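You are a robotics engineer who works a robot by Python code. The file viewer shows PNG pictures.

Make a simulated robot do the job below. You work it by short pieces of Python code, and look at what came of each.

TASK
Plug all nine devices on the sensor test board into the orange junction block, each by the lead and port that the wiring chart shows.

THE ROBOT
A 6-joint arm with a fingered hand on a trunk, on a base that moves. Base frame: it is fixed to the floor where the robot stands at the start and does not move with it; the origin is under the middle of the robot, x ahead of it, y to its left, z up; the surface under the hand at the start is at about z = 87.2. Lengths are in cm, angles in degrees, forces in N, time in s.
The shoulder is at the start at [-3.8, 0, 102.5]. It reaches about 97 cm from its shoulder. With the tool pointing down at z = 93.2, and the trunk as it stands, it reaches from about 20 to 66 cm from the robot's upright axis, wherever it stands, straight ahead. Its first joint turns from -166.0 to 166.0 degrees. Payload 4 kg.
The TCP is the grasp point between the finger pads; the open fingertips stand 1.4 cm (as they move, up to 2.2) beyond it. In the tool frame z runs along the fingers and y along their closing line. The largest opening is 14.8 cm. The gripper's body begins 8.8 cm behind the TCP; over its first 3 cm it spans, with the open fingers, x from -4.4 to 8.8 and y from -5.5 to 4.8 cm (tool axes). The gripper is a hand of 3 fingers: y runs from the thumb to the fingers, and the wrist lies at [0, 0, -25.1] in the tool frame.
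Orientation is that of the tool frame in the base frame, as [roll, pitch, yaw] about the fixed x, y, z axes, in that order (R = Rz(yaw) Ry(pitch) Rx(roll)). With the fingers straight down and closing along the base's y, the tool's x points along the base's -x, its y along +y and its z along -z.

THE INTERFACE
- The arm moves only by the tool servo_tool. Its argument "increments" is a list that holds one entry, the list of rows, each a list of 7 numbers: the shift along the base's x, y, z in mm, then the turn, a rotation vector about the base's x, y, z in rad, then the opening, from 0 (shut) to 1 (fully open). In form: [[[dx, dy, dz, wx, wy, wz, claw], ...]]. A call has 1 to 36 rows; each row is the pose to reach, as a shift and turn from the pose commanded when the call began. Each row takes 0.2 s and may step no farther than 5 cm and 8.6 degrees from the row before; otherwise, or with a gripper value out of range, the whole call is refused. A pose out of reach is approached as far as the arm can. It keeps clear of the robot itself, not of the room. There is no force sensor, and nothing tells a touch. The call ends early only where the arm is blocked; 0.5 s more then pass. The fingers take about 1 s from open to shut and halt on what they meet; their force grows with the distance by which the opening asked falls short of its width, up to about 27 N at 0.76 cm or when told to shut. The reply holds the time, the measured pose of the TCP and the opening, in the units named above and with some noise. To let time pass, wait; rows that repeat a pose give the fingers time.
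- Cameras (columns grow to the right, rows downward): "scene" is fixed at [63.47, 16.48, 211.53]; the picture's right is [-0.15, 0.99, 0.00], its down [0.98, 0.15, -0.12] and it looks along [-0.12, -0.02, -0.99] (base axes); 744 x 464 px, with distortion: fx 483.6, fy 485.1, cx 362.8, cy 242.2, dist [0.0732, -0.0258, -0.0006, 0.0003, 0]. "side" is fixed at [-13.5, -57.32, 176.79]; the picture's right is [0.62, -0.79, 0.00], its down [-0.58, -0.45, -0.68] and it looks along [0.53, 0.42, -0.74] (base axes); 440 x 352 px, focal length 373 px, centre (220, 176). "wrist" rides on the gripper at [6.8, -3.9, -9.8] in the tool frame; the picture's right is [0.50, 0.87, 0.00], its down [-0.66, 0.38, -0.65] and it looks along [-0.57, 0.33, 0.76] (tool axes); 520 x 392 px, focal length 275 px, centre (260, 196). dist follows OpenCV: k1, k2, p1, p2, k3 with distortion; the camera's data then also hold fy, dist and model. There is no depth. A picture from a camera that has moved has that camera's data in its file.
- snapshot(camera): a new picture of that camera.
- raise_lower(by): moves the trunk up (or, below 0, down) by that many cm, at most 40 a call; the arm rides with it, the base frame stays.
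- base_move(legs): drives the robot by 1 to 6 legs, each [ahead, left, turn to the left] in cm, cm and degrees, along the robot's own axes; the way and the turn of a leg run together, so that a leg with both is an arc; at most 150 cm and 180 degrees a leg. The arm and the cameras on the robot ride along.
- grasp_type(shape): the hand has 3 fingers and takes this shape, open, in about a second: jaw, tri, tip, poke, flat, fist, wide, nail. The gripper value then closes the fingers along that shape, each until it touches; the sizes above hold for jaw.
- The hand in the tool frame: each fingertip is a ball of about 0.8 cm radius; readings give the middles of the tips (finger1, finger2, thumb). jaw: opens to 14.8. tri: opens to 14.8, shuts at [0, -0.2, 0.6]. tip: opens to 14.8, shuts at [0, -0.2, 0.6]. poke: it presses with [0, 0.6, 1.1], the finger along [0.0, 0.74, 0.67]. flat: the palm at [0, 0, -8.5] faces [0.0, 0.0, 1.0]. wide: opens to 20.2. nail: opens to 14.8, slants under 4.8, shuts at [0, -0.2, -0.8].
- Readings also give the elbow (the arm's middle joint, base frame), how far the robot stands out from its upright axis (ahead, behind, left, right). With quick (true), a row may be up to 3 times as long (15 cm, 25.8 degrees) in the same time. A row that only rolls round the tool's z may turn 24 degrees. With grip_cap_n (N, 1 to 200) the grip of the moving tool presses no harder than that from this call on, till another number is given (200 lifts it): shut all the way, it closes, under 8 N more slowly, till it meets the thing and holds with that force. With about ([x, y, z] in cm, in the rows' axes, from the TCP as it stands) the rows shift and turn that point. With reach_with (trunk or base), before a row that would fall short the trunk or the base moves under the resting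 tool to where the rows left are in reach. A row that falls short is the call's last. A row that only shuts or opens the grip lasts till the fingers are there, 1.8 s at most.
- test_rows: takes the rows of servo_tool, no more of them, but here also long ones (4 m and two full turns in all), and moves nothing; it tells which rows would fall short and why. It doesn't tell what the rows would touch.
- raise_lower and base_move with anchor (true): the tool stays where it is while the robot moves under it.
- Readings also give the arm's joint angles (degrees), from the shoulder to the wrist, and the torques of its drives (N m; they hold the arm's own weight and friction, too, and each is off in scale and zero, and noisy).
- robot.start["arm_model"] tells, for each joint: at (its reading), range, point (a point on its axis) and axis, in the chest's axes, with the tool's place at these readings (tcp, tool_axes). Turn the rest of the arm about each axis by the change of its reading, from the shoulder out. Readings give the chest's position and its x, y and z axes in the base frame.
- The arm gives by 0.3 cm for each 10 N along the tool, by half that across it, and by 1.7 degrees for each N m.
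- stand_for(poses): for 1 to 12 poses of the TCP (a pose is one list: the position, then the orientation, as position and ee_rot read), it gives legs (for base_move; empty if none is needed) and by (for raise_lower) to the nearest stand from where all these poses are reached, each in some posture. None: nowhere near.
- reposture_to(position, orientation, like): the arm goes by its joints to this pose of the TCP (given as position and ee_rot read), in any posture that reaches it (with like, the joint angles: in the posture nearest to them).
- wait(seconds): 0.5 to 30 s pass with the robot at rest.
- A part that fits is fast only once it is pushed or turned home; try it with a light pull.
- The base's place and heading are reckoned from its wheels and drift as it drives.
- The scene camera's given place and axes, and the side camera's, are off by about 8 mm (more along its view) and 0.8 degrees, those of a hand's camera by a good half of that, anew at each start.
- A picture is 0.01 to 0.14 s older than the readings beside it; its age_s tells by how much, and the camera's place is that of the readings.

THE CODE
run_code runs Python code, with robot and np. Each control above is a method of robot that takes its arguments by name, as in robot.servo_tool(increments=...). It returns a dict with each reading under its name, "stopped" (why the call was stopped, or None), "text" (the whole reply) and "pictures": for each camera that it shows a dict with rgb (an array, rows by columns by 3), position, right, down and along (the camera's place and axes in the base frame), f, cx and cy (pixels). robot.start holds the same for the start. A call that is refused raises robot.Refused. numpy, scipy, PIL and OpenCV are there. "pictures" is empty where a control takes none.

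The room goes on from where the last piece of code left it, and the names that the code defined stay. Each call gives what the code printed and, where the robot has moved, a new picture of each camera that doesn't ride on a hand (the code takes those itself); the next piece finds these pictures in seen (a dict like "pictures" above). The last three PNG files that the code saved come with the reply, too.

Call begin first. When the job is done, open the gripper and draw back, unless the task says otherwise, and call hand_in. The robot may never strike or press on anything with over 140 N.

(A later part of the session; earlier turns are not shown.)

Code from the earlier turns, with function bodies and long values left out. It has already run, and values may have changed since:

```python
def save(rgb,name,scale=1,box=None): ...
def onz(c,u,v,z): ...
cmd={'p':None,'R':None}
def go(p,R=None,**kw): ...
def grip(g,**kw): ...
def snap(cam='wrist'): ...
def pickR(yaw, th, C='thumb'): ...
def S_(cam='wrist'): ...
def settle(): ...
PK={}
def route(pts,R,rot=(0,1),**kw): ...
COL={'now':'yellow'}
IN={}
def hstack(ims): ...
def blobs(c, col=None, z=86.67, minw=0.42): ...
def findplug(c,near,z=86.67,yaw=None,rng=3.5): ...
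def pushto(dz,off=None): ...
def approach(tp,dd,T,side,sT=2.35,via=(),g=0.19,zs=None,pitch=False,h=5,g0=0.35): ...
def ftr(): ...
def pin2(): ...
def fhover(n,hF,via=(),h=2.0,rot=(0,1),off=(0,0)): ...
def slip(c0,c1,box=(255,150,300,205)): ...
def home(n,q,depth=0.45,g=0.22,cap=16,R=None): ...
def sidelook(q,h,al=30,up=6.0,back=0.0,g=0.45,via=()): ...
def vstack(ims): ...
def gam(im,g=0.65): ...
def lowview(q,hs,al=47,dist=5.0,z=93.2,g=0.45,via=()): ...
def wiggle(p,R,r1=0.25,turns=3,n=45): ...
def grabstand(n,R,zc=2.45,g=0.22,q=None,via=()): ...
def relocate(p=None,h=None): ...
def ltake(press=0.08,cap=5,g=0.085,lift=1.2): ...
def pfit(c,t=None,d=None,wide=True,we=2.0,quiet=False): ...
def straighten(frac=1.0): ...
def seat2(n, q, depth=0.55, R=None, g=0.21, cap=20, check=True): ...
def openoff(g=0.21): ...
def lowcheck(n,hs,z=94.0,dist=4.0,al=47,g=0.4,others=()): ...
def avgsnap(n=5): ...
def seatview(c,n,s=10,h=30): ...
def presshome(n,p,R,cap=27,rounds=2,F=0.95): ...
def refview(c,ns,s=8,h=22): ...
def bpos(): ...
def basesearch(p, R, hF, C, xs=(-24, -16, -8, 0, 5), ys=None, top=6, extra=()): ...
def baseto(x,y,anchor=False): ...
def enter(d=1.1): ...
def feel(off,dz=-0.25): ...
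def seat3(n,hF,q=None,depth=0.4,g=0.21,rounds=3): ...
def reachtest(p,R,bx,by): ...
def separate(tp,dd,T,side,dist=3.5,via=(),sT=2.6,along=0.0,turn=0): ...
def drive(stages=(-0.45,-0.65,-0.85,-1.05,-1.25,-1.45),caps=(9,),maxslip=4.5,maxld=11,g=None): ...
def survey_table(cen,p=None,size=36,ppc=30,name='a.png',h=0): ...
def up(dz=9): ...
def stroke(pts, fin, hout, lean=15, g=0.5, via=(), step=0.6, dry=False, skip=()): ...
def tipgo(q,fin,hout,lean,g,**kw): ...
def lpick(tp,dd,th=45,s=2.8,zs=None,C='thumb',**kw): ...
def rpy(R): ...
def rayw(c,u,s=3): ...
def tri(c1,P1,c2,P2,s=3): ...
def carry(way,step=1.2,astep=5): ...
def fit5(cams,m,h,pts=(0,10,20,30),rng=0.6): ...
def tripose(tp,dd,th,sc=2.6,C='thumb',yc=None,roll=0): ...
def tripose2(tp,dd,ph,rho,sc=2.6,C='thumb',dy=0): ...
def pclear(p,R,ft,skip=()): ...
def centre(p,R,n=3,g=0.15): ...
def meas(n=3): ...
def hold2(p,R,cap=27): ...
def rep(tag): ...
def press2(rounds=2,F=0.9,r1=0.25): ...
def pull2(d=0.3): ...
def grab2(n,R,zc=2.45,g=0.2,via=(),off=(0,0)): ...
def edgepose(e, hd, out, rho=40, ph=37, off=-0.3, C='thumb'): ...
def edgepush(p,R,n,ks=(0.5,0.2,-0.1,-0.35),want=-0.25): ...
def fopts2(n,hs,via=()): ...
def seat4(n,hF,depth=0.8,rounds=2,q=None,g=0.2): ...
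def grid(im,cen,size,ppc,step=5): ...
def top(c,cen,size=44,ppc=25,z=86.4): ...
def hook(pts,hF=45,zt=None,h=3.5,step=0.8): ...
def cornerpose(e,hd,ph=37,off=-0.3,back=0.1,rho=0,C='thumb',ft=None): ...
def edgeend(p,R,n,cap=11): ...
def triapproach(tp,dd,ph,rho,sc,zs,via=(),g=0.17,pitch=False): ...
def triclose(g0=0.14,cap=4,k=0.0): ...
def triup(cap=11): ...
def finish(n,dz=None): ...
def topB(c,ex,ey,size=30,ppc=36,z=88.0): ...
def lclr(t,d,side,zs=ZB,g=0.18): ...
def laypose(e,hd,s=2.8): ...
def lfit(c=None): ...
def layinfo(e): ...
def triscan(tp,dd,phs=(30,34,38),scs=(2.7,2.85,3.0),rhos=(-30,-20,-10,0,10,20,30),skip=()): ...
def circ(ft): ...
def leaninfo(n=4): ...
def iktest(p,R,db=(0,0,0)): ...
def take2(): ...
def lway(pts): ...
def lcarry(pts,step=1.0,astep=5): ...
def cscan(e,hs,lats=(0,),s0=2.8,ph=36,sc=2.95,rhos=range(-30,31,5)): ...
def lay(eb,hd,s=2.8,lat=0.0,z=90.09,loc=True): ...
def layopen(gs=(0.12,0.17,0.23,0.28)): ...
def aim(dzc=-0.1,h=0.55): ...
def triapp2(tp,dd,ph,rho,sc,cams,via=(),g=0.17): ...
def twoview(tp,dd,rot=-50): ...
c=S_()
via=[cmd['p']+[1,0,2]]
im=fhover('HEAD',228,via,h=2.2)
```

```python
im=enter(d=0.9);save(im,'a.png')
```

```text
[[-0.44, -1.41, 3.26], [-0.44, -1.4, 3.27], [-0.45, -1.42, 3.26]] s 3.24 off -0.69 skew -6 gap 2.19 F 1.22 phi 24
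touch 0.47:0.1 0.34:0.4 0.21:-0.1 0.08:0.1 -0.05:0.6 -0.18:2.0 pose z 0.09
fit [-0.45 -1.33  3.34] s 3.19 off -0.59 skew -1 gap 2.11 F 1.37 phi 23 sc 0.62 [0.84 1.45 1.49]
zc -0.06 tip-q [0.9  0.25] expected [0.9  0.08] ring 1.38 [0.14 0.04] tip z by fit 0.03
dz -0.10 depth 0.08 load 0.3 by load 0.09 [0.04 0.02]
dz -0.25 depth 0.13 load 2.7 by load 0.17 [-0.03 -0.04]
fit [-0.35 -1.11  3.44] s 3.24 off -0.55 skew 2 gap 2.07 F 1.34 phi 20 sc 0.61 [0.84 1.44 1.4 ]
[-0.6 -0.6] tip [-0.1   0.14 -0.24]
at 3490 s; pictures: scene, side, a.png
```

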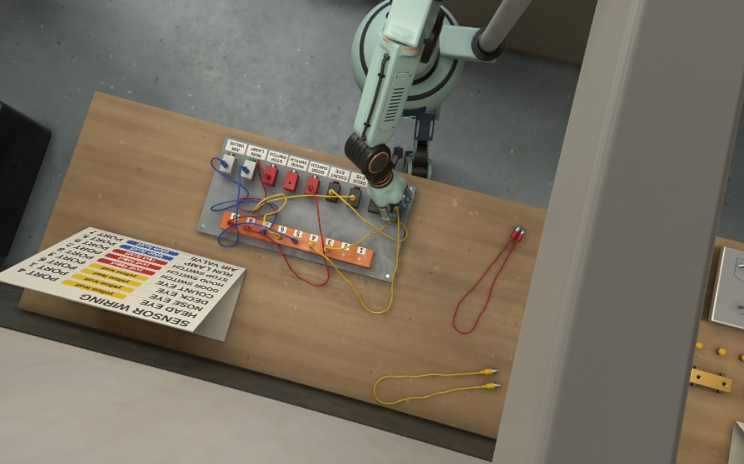

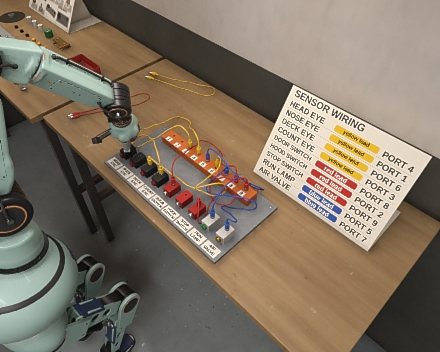

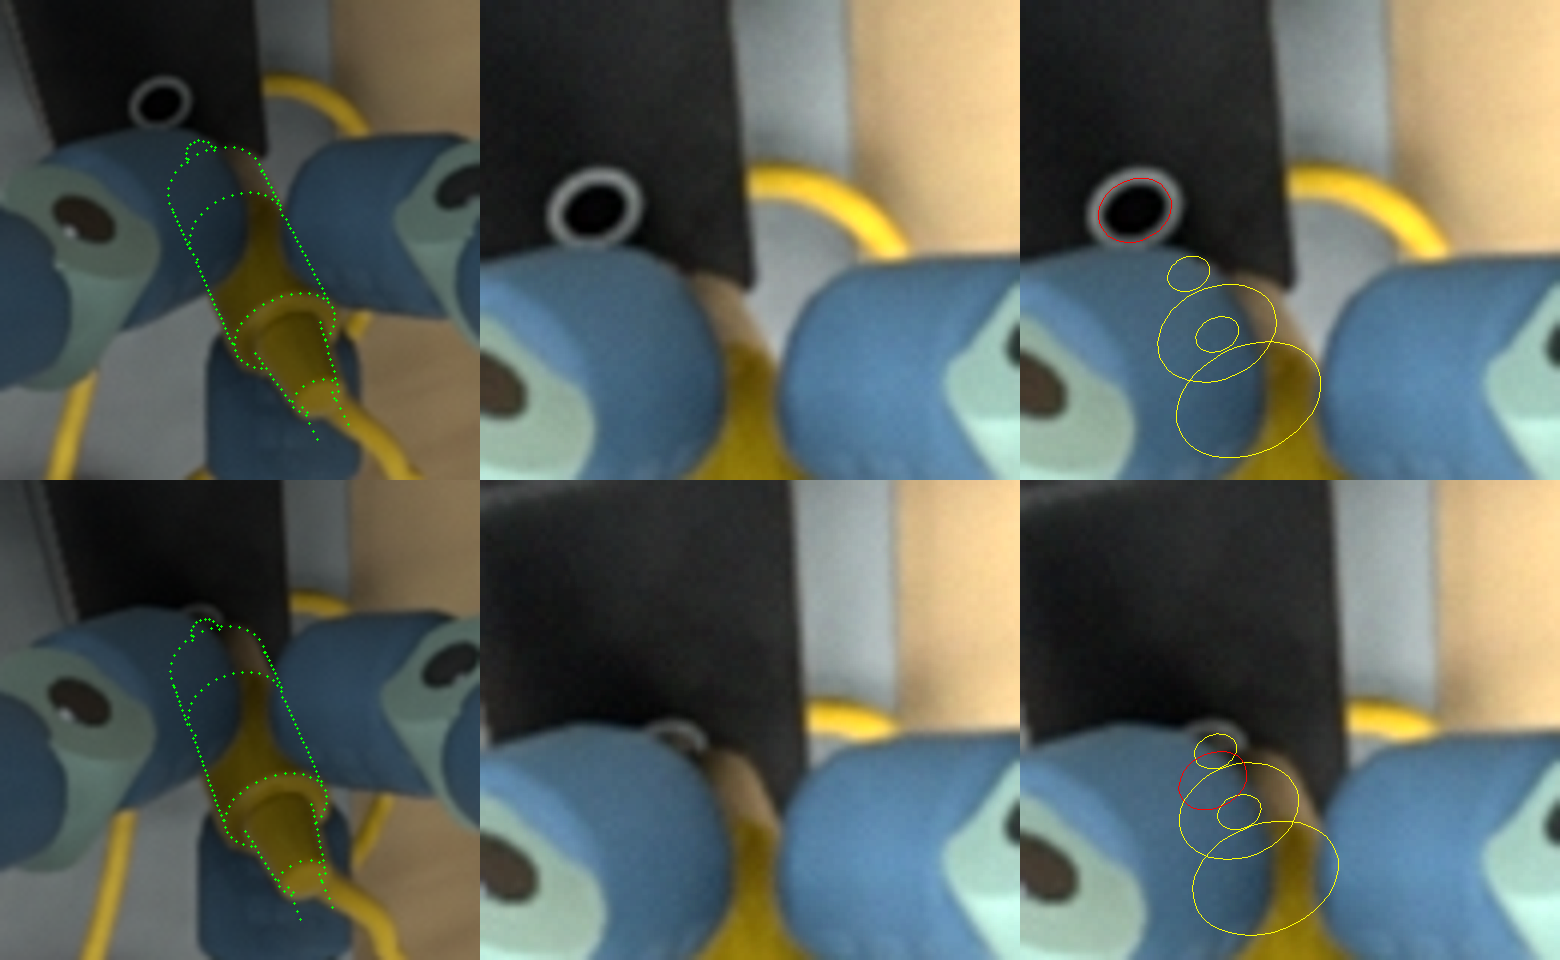

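```python
im=drive(stages=(-0.45,-0.65,-0.85),caps=(),maxld=11,maxslip=4);save(im,'a.png');o=leaninfo()
```

```text
fit [-0.43 -1.01  3.45] s 3.20 off -0.55 skew 1 gap 2.07 F 1.36 phi 19 sc 0.64 [0.84 1.44 1.4 ]
dz -0.45 depth 0.33 load 4.3 by load 0.32 [-0.07 -0.11]
    slip [0.6 0.4] s 3.13 off -0.58 skew 2 gap 1.96 F 1.13 phi 20 [0.84 1.33 1.23] clr 1.45 tip [ 0.09  0.15 -0.33]
dz -0.65 depth 0.27 load 6.0 by load 0.47 [ 0.07 -0.07]
    slip [0.8 0.4] s 3.14 off -0.57 skew -4 gap 1.95 F 1.24 phi 19 [0.86 1.33 1.31] clr 1.51 tip [ 0.05  0.08 -0.28]
dz -0.85 depth 0.56 load 9.1 by load 0.58 [-0.07 -0.04]
    slip [1.6 1. ] s 3.12 off -0.53 skew -3 gap 1.95 F 1.29 phi 18 [0.86 1.33 1.31] clr 1.22 tip [ 0.11  0.17 -0.41]
tripod centre - socket [-0.19 -0.23  2.42] r 1.19 ring shift [-0.34  0.27] 0.57 tool z [ 0.24  0.33 -0.91]
at 3492 s; pictures: scene, side, a.png
```

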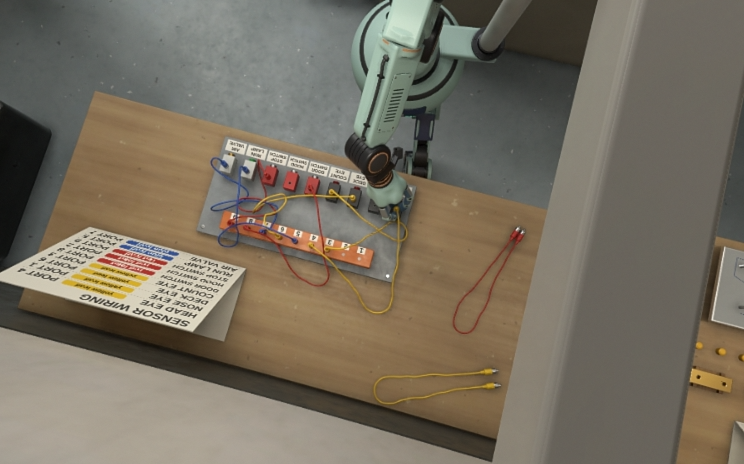

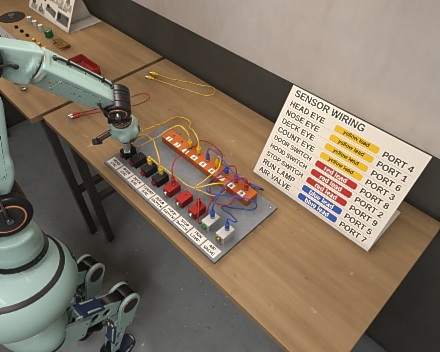

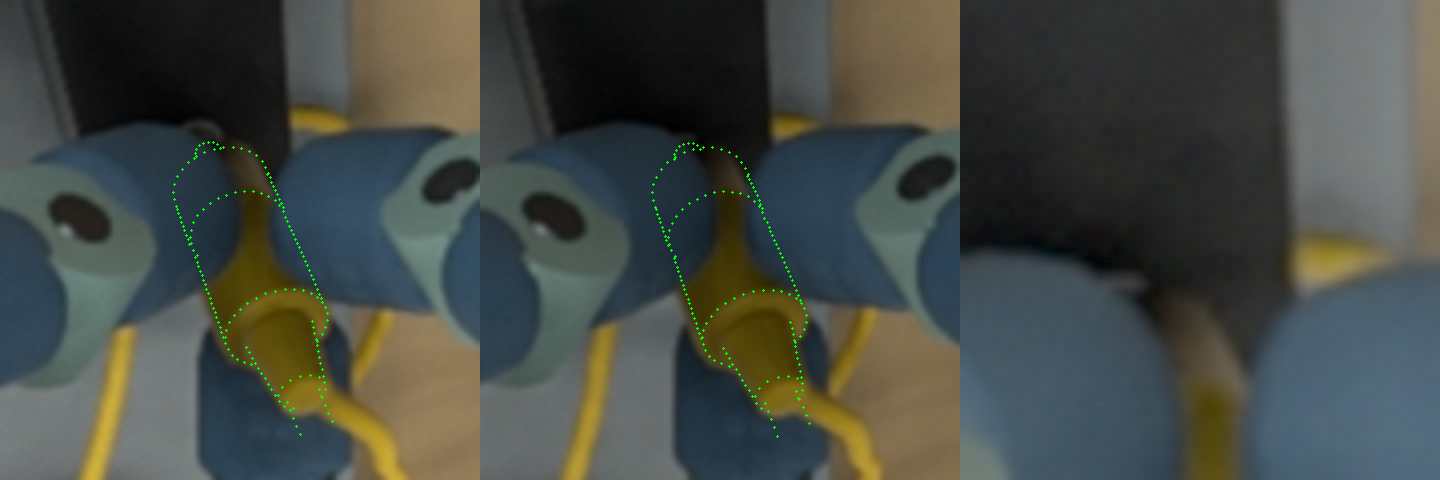

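```python
IN['off']=np.array([0.1,0.12]);pushto(-0.9);wiggle(cmd['p'].copy(),cmd['R'],r1=0.15,turns=2,n=20);pushto(-0.9);print(ftr())
im=drive(stages=(-1.1,-1.25),caps=(),maxld=13,maxslip=4);save(im,'a.png');o=leaninfo()
```

```text
dz -0.90 depth 0.58 load 8.6 by load 0.64 [-0.16 -0.12]
dz -0.90 depth 0.62 load 6.1 by load 0.72 [ 0.07 -0.21]
[0.86 1.45 1.31]
fit [-0.43 -1.07  3.29] s 3.18 off -0.53 skew -1 gap 2.05 F 1.31 phi 22 sc 0.64 [0.86 1.45 1.31]
dz -1.10 depth 0.80 load 7.2 by load 0.88 [-0.04 -0.03]
    slip [0.4 0.2] s 3.14 off -0.51 skew -3 gap 2.05 F 1.35 phi 20 [0.86 1.45 1.31] clr 0.98 tip [ 0.24  0.2  -0.66]
dz -1.25 depth 0.89 load 8.1 by load 1.01 [-0.03 -0.06]
    slip [0.8 0.4] s 3.15 off -0.51 skew -3 gap 2.05 F 1.34 phi 21 [0.86 1.45 1.31] clr 0.89 tip [ 0.27  0.17 -0.73]
tripod centre - socket [ 0.02 -0.16  2.1 ] r 1.24 ring shift [-0.32  0.05] 0.48 tool z [ 0.24  0.33 -0.91]
at 3500 s; pictures: scene, side, a.png
```

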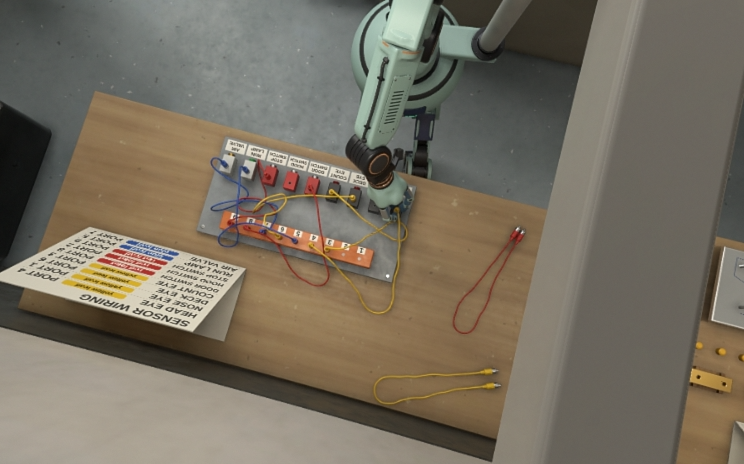

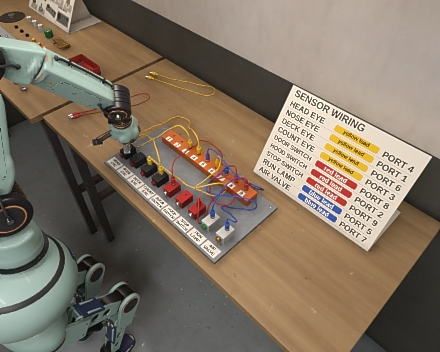

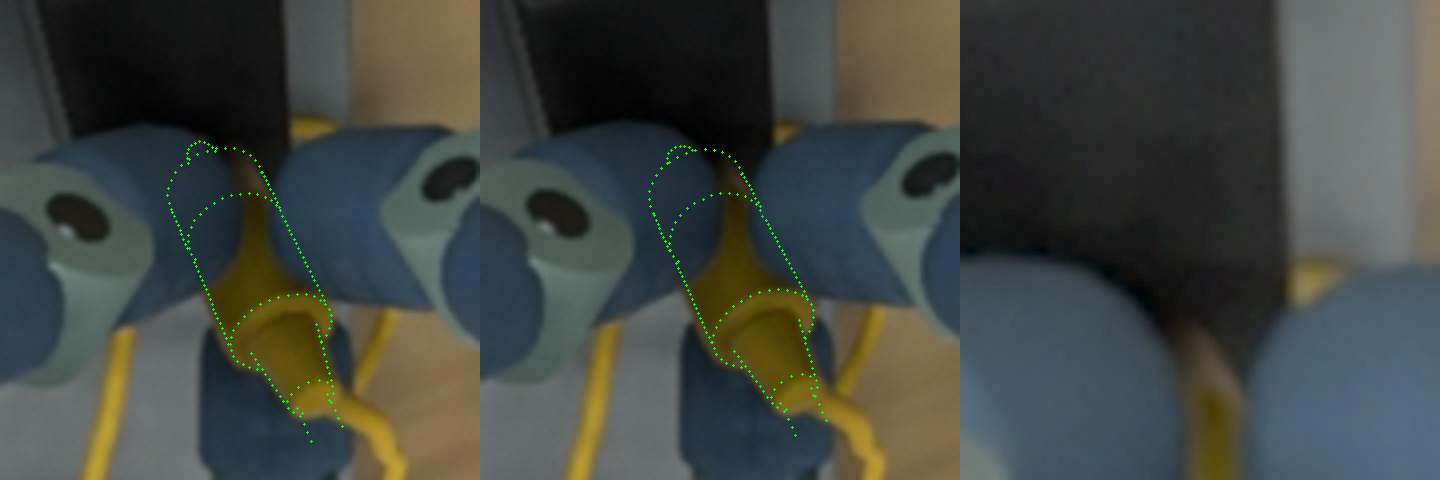

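```python
i1=openoff(0.22);i2=seat4('HEAD',190,depth=0.8,rounds=1,g=0.22);save(vstack([gam(i1),i2]),'a.png')
```

```text
HEAD stand fit [-0.26  0.11  0.61  0.06  0.09] 0.78
(7.85, 'DECK', 10) (1.08, 'HEAD', 14)
radii [1.27 1.43 1.39] off [-0.01 -0.1 ]
radii [1.27 1.43 1.39] [1.09 1.18 1.24] err [ 0.05 -0.02 -0.06]
press -0.12 (15) | wig -0.15 (14) | free -0.14 (-2) | [0.98 1.12 1.28]
at 3523 s; pictures: scene, side, a.png
```

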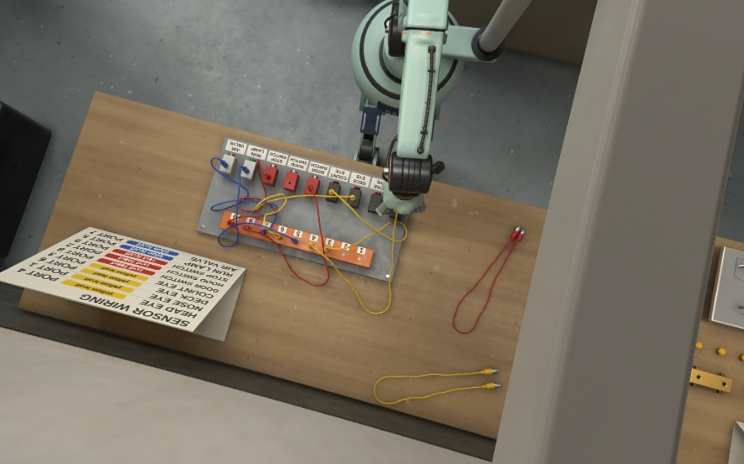

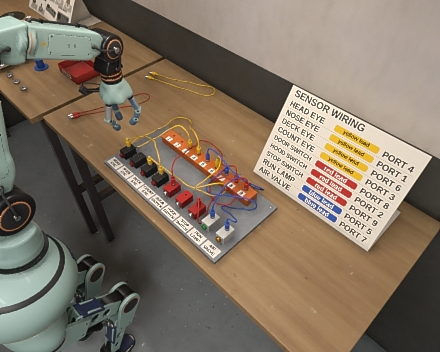

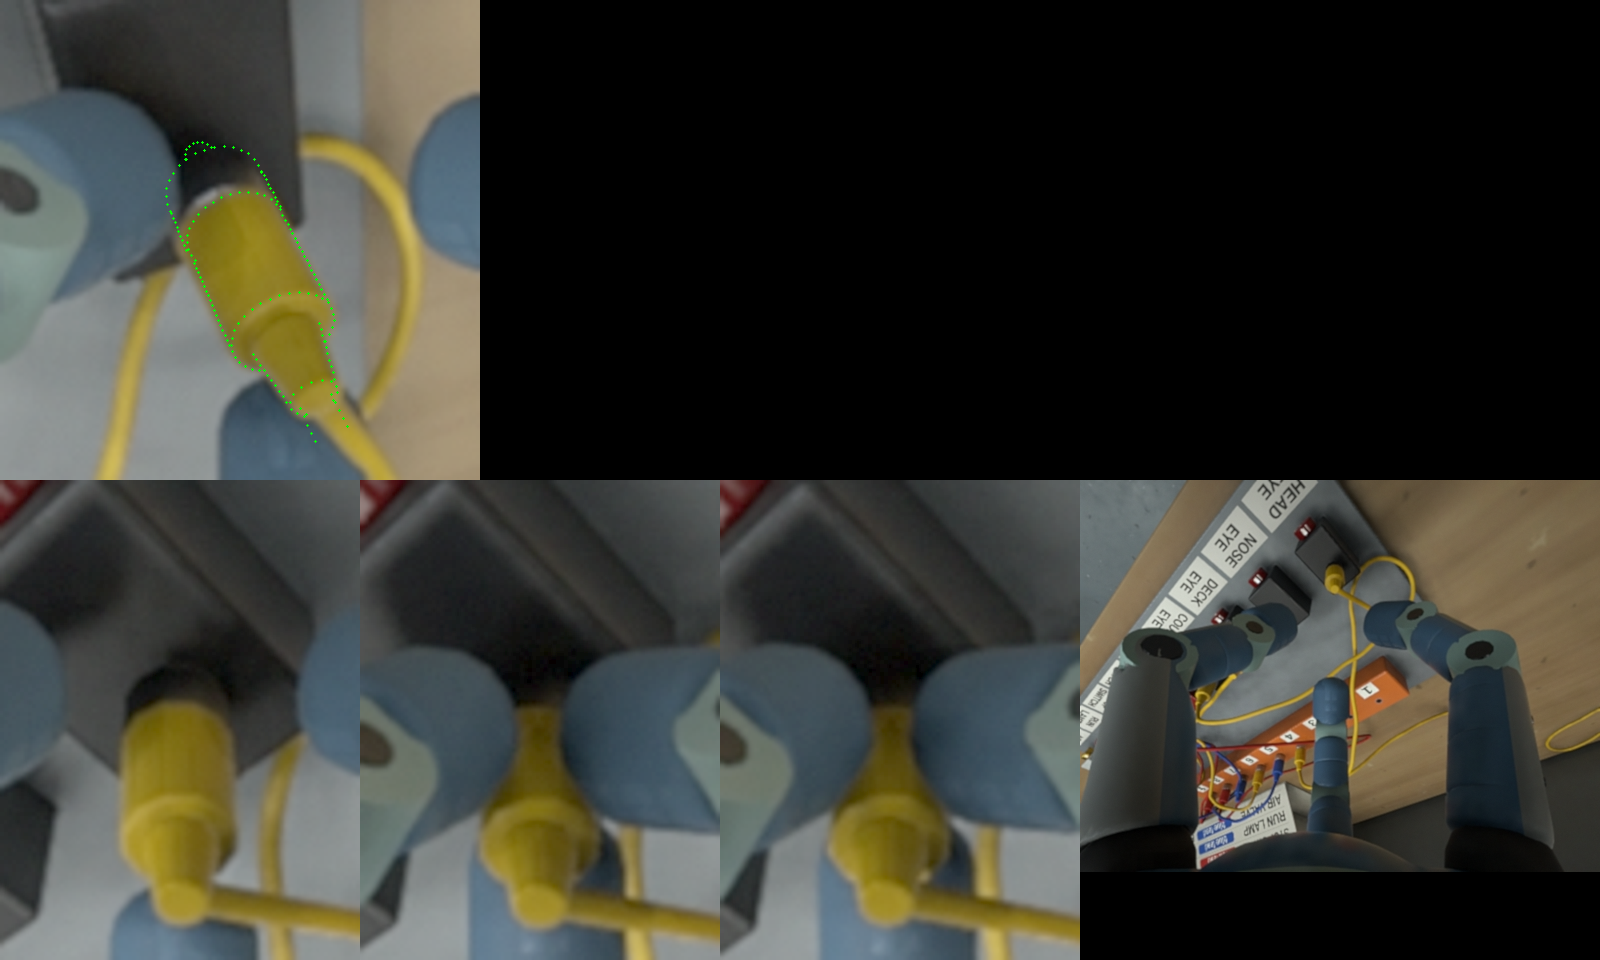

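```python
go(cmd['p']+[0,0,2],g=0.6)
im=lowcheck('HEAD',(110,100,120,90),z=94.5,dist=6.5,al=47,g=0.6);c=avgsnap();save(seatview(c,'HEAD',s=8,h=28),'a.png');save(c['rgb'],'b.png',2)
```

```text
110 (3.84, 'plug HEAD', 7) True
at 3527 s; pictures: scene, side, a.png, b.png
```

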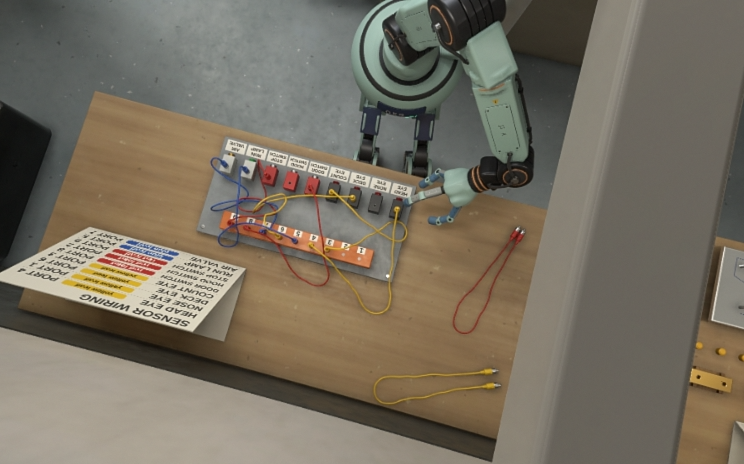

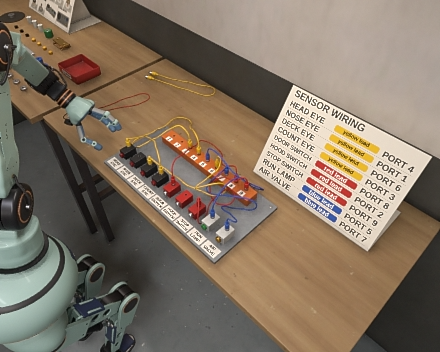

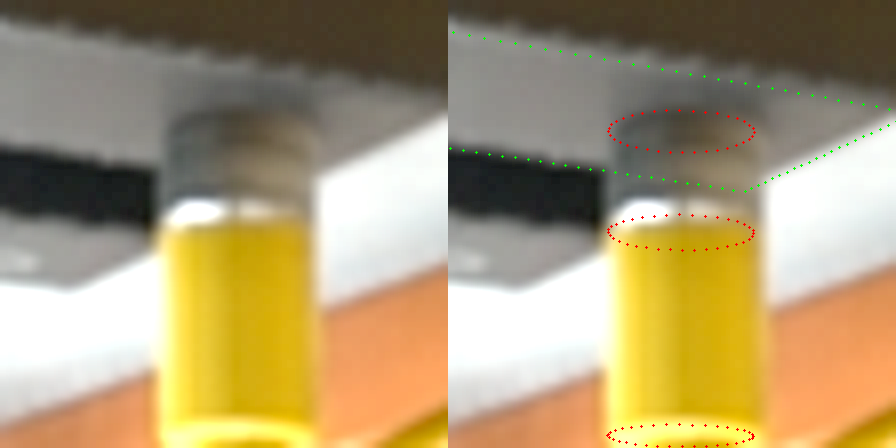

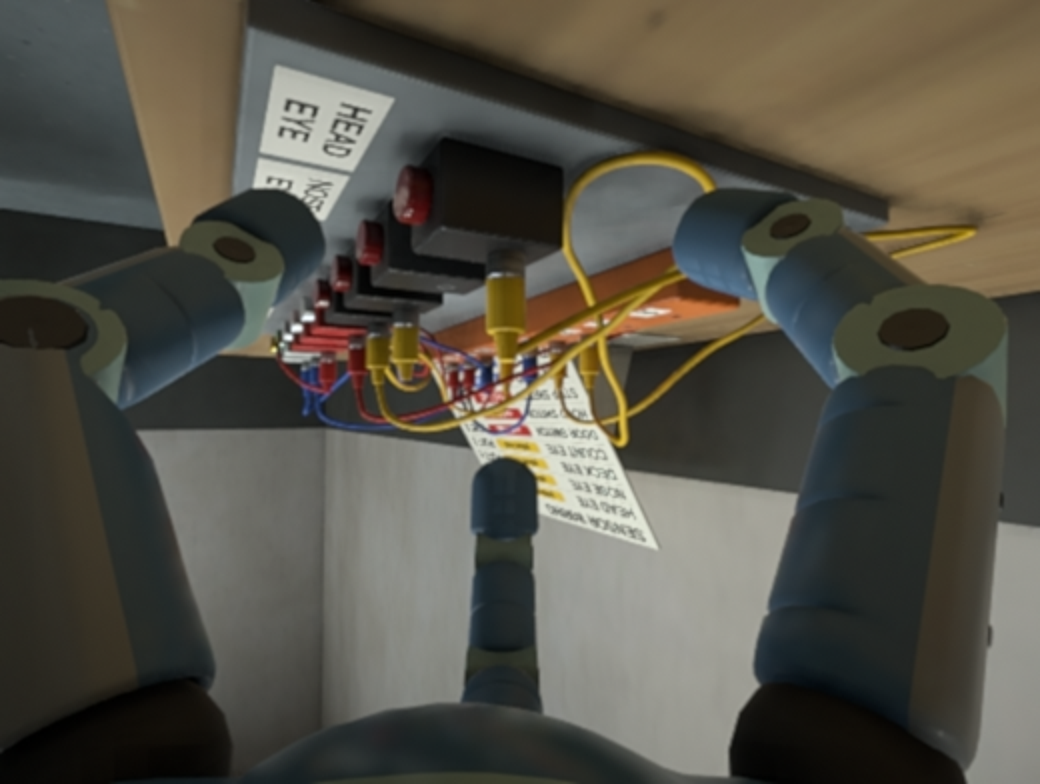

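```python
COL['now']='red'
route([cmd['p']+[4,4,6],np.array([46,45,101.])],pickR(232,0),g=0.7);baseto(9.5,21)
route([np.array([43,50,97.])],pickR(232,0),g=0.7);settle();c=avgsnap(3);save(c['rgb'],'a.png',2);save(top(c,(44,50),size=20,ppc=45),'b.png');print([b[0].round(1) for b in blobs(c,None,86.67)])
```

```text
[9.25, 21.44, -0.6] [52.94, 46.17, 100.9] None
[array([42.6, 53.2, 86.7]), array([67.9, 79.3, 86.7])]
at 3533 s; pictures: scene, side, a.png, b.png
```

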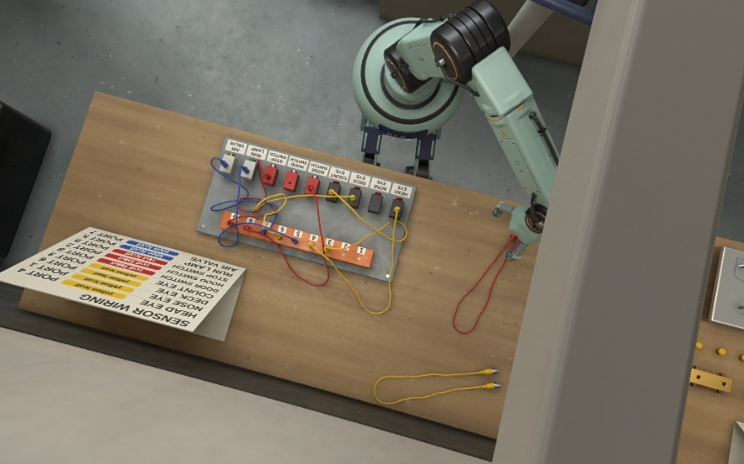

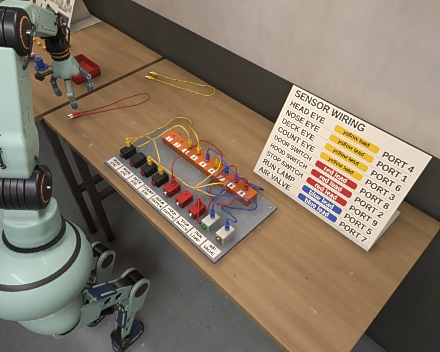

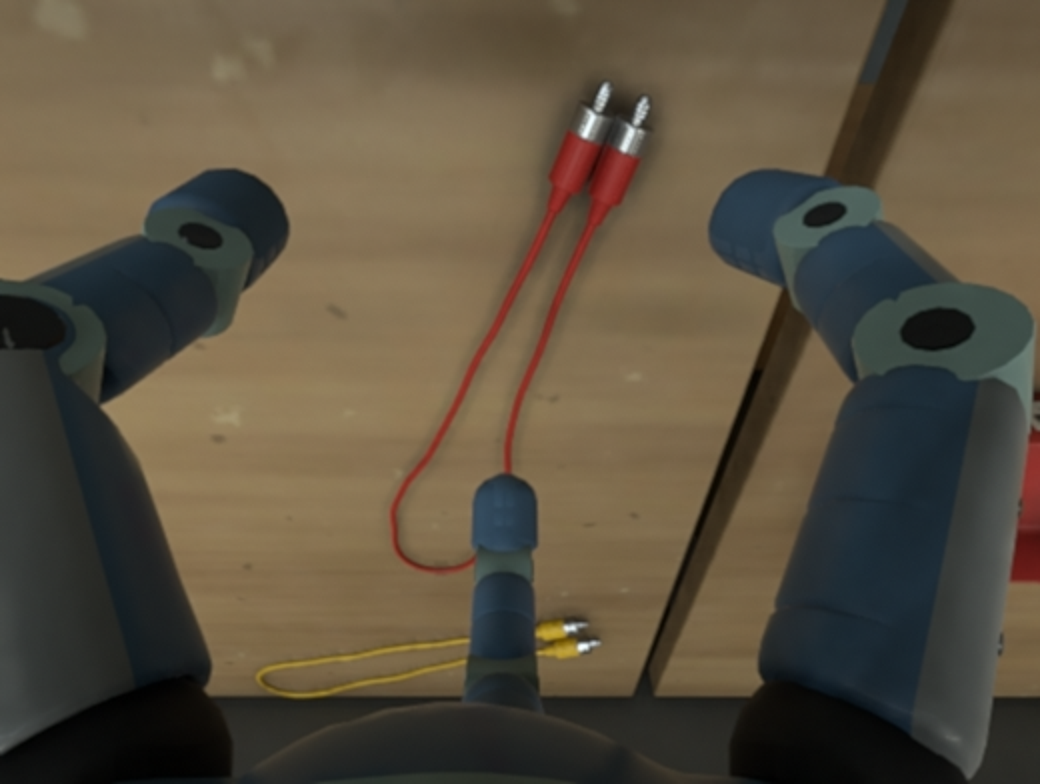

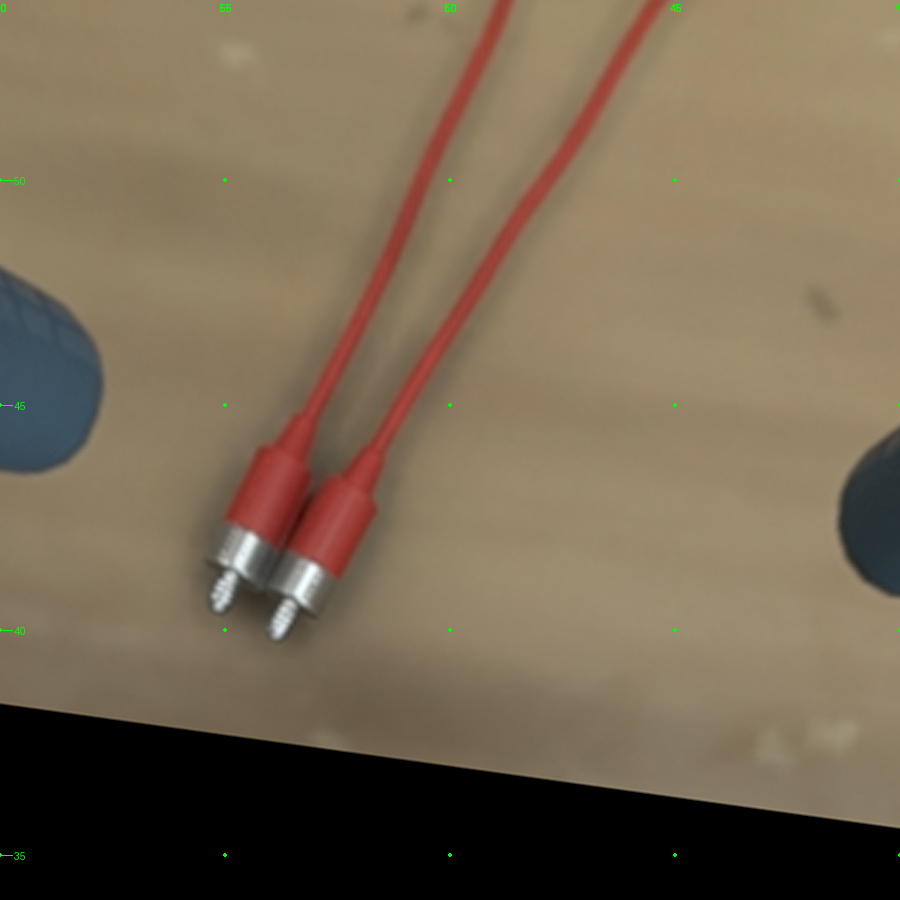

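```python
save(top(c,(58,45),size=24,ppc=36),'b.png')
P=[onz(c,u/2,v/2,86.2) for u,v in ((470,375),(440,440),(405,490),(515,410),(508,470))];print(np.round(P,1))
```

```text
[[51.8 46.8 86.2]
 [56.  44.3 86.2]
 [59.9 41.3 86.2]
 [54.4 48.7 86.2]
 [59.  47.6 86.2]]
at 3533 s; pictures: b.png
```

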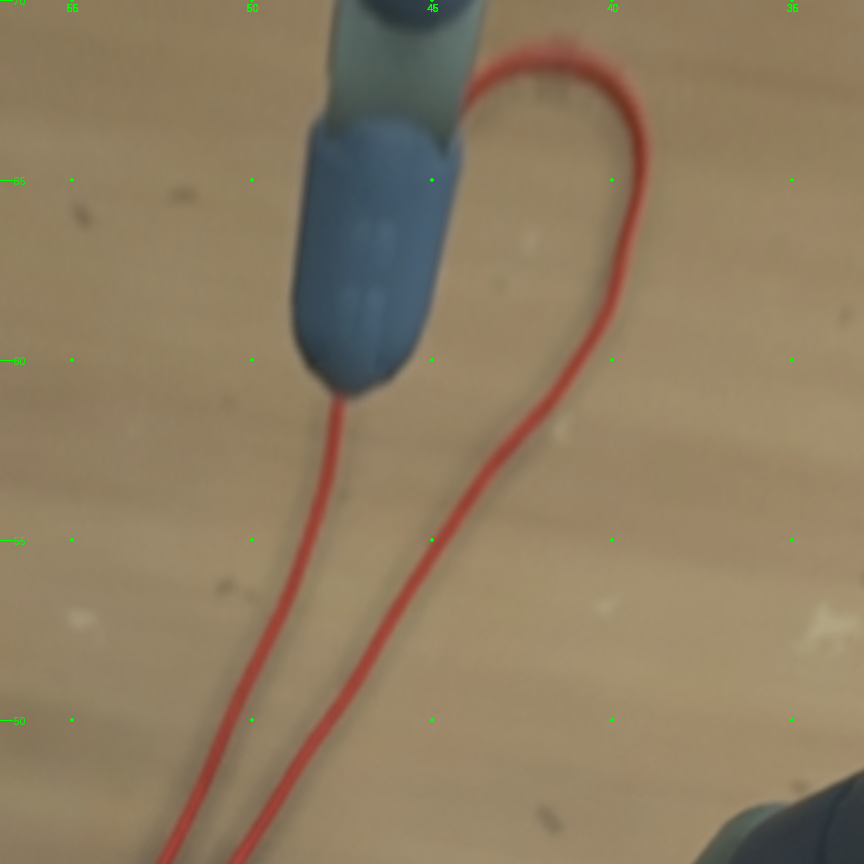

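```python
im=hook([(60,44.4),(55,44.3),(49,46),(46.5,45.5),(46,42)],hF=232,step=0.7);go(cmd['p']+[-2,3,5],g=0.7);settle();c=avgsnap(3);save(im.resize((im.width*3//4,im.height*3//4)),'a.png');save(top(c,(46,48),size=22,ppc=40),'b.png')
```

```text
[(18.31, 'board'), (17.48, 'board'), (18.23, 'board'), (17.38, 'board'), (13.98, 'board')]
touch 0.12:0.2 -0.01:0.8 -0.14:2.4 pose z -0.02
at 3553 s; pictures: scene, side, a.png, b.png
```

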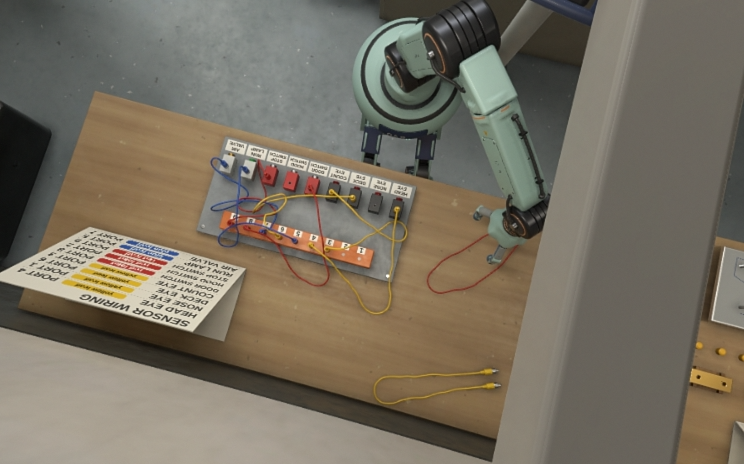

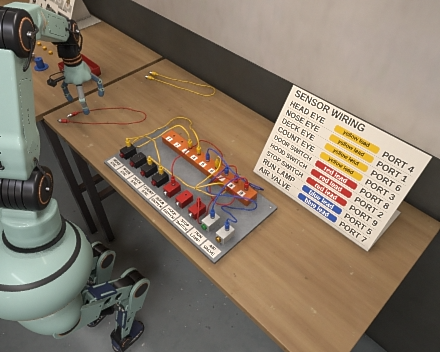

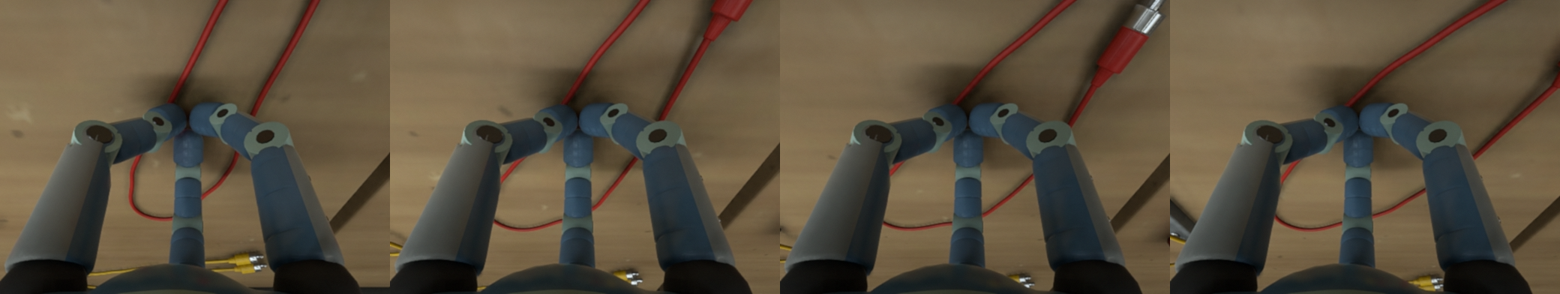

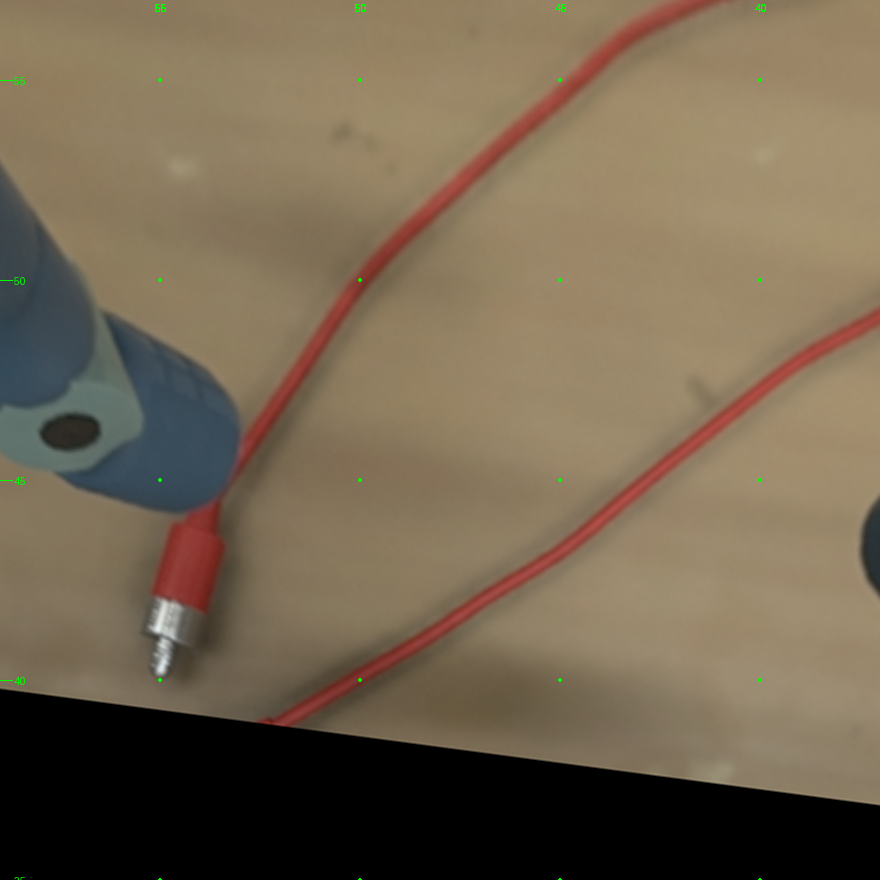

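```python
route([np.array([39,52,96.])],pickR(195,0),g=0.7);settle();c=avgsnap(3);save(c['rgb'],'a.png',2);save(top(c,(40,53),size=20,ppc=45),'b.png');print([b[0].round(1) for b in blobs(c,None,86.67)])
```

```text
[array([38. , 53.6, 86.7]), array([43. , 54.2, 86.7])]
at 3555 s; pictures: scene, side, a.png, b.png
```

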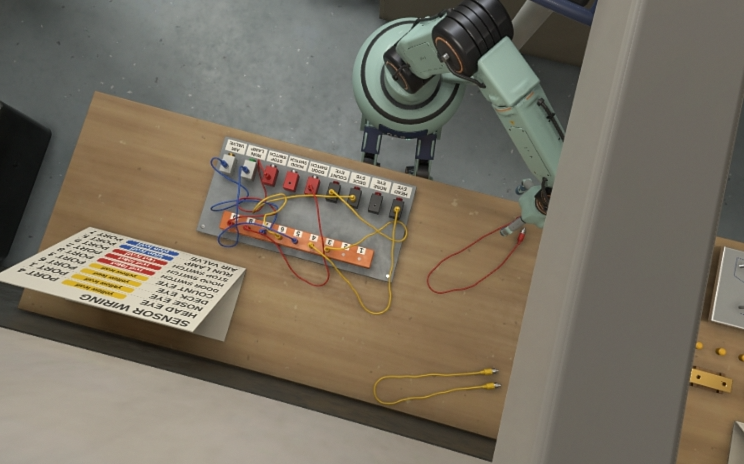

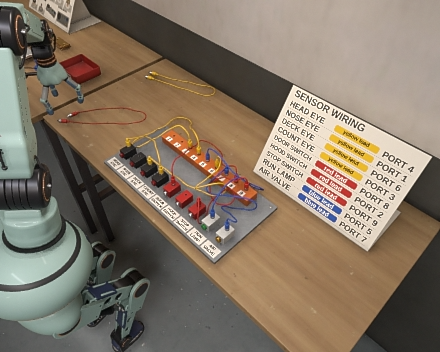

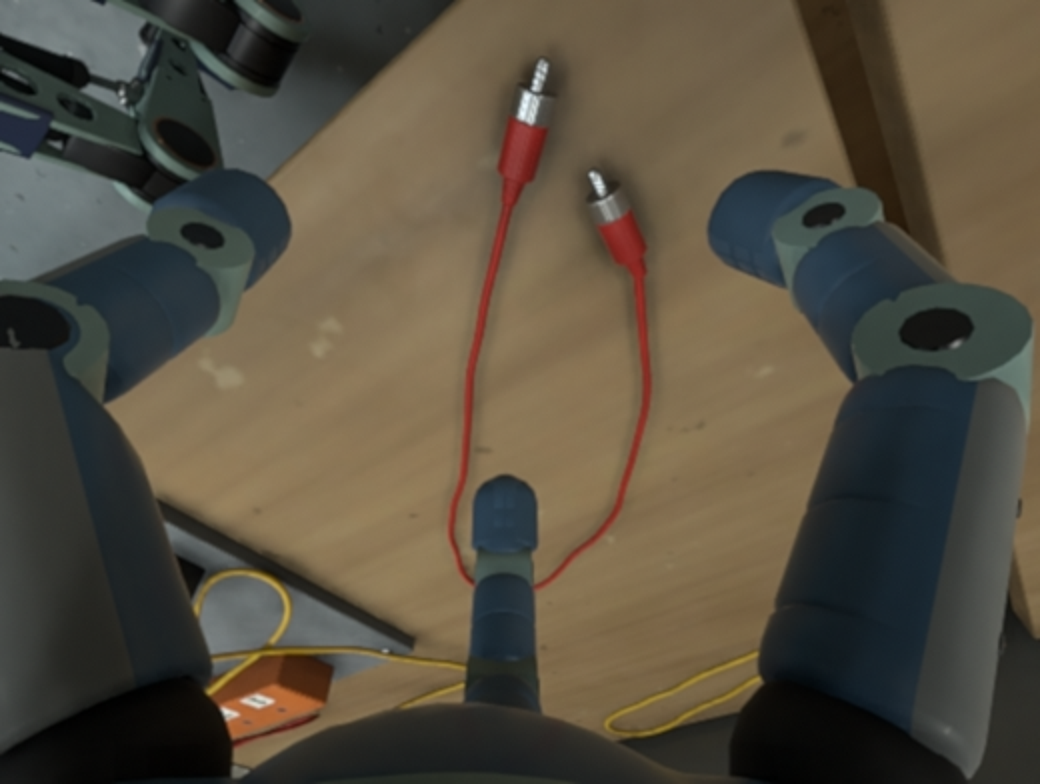

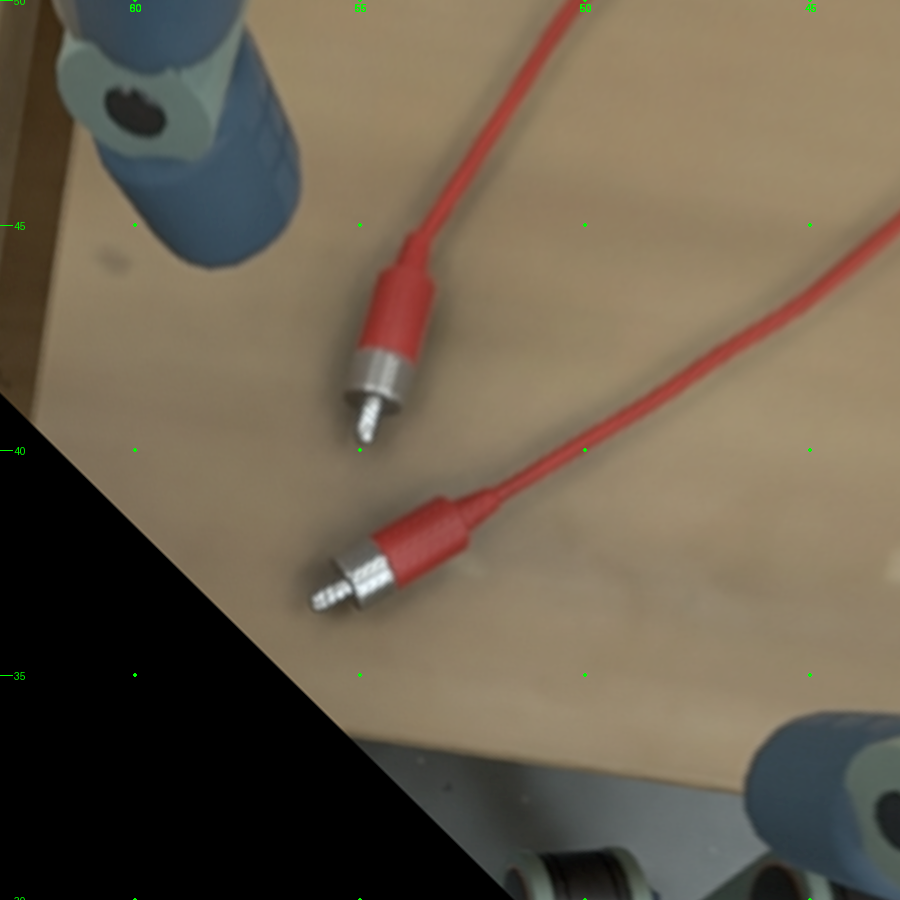

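```python
tp,dd=findplug(c,(38,53.6),yaw=118,rng=1.5)
im=approach(tp,dd,'thumb',+1,sT=2.35,g=0.19,g0=0.35);i2=take2();save(hstack([im,i2,PK['low']['rgb']]),'a.png')
```

```text
plug [36.49 56.09 86.67] 120.9 0.77
5cm [36.44 56.12 86.67] 120.9 -0.0 0.78
2.0 [36.43 56.34 86.67] 120.1 -0.0 0.72 off [-0.04  0.2   0.  ] (26.02, 'board', 12)
0.4 [36.31 56.06 86.67] 121.5 -0.0 0.71 off [-0.07 -0.25  0.  ] (25.87, 'board', 12)
0.4 [36.3  56.19 86.67] 121.2 -0.0 0.7 off [-0.02  0.12  0.  ] (25.96, 'board', 12)
press 0.31 0.38 cap2 [ 1.19  0.74 -1.4   0.92  0.   -1.7 ] cap [ 1.11  0.58 -1.37  0.9  -0.03 -1.7 ]
hfit tip [ 2.31 -0.98  1.18] dir [ 0.98 -0.2   0.02] phi 89.0 score 0.72 dist [1.45 1.27 1.34] s [1.3  4.04 2.18]
U-T offset 0.88 (T 2.18 U 1.30 L 4.04) pinch s 1.74 off 0.63 gap 2.64
hfit tip [ 2.29 -0.97  1.23] dir [ 0.98 -0.2   0.02] phi 88.7 score 0.72 dist [1.47 1.26 1.36] s [1.28 4.02 2.16]
(np.float64(1.721672325746392), np.float64(0.6677912899882456), np.float64(2.6411739813953945))
at 3570 s; pictures: scene, side, a.png
```

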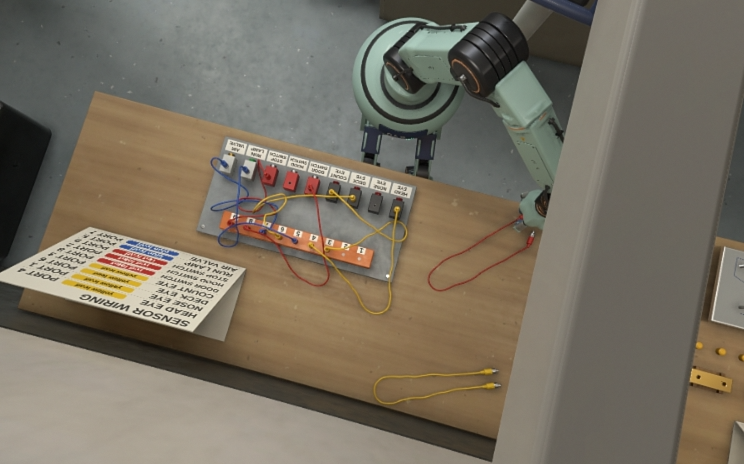

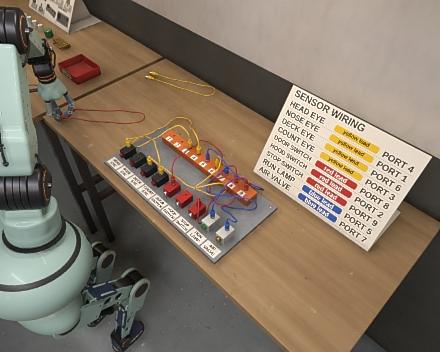

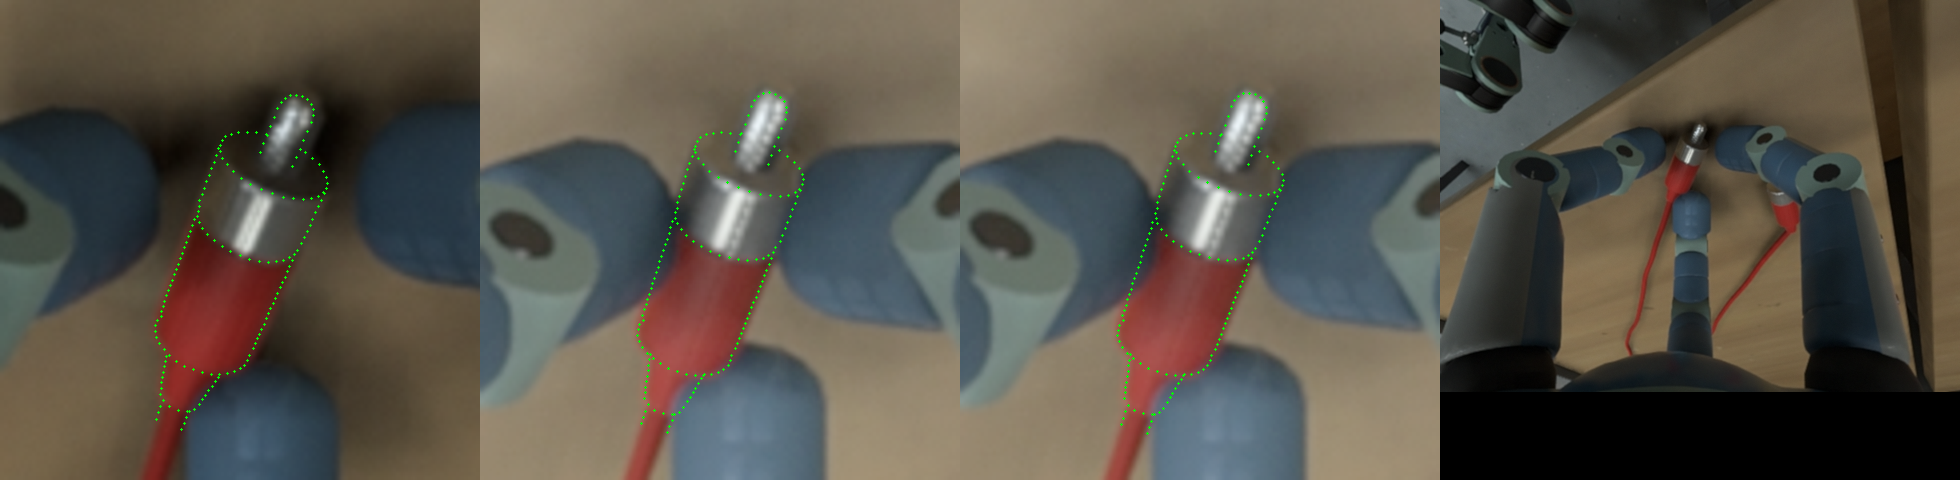

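```python
im=lcarry([(36.5,45,89,152),(37,36,89.3,180),(44,30,90.5,198)]);sc=snap('scene');save(im,'a.png');save(top(sc,(58,35),size=56,ppc=16),'b.png')
```

```text
None [-16.   2. 121.  -4.  46. -79.] [(16.58, 'board'), (8.49, 'board'), (4.69, 'plug HEAD')]
hfit tip [ 2.32 -0.88  1.21] dir [ 0.99 -0.17  0.02] phi 88.9 score 0.72 dist [1.54 1.26 1.38] s [1.43 4.   2.21]
hfit tip [ 2.41 -0.94  1.  ] dir [ 0.98 -0.18 -0.01] phi 90.8 score 0.71 dist [1.51 1.31 1.3 ] s [1.53 4.1  2.28]
hfit tip [ 2.38 -0.92  1.12] dir [ 0.98 -0.17  0.01] phi 89.5 score 0.73 dist [1.53 1.29 1.34] s [1.51 4.07 2.26]
at 3577 s; pictures: scene, side, a.png, b.png
```

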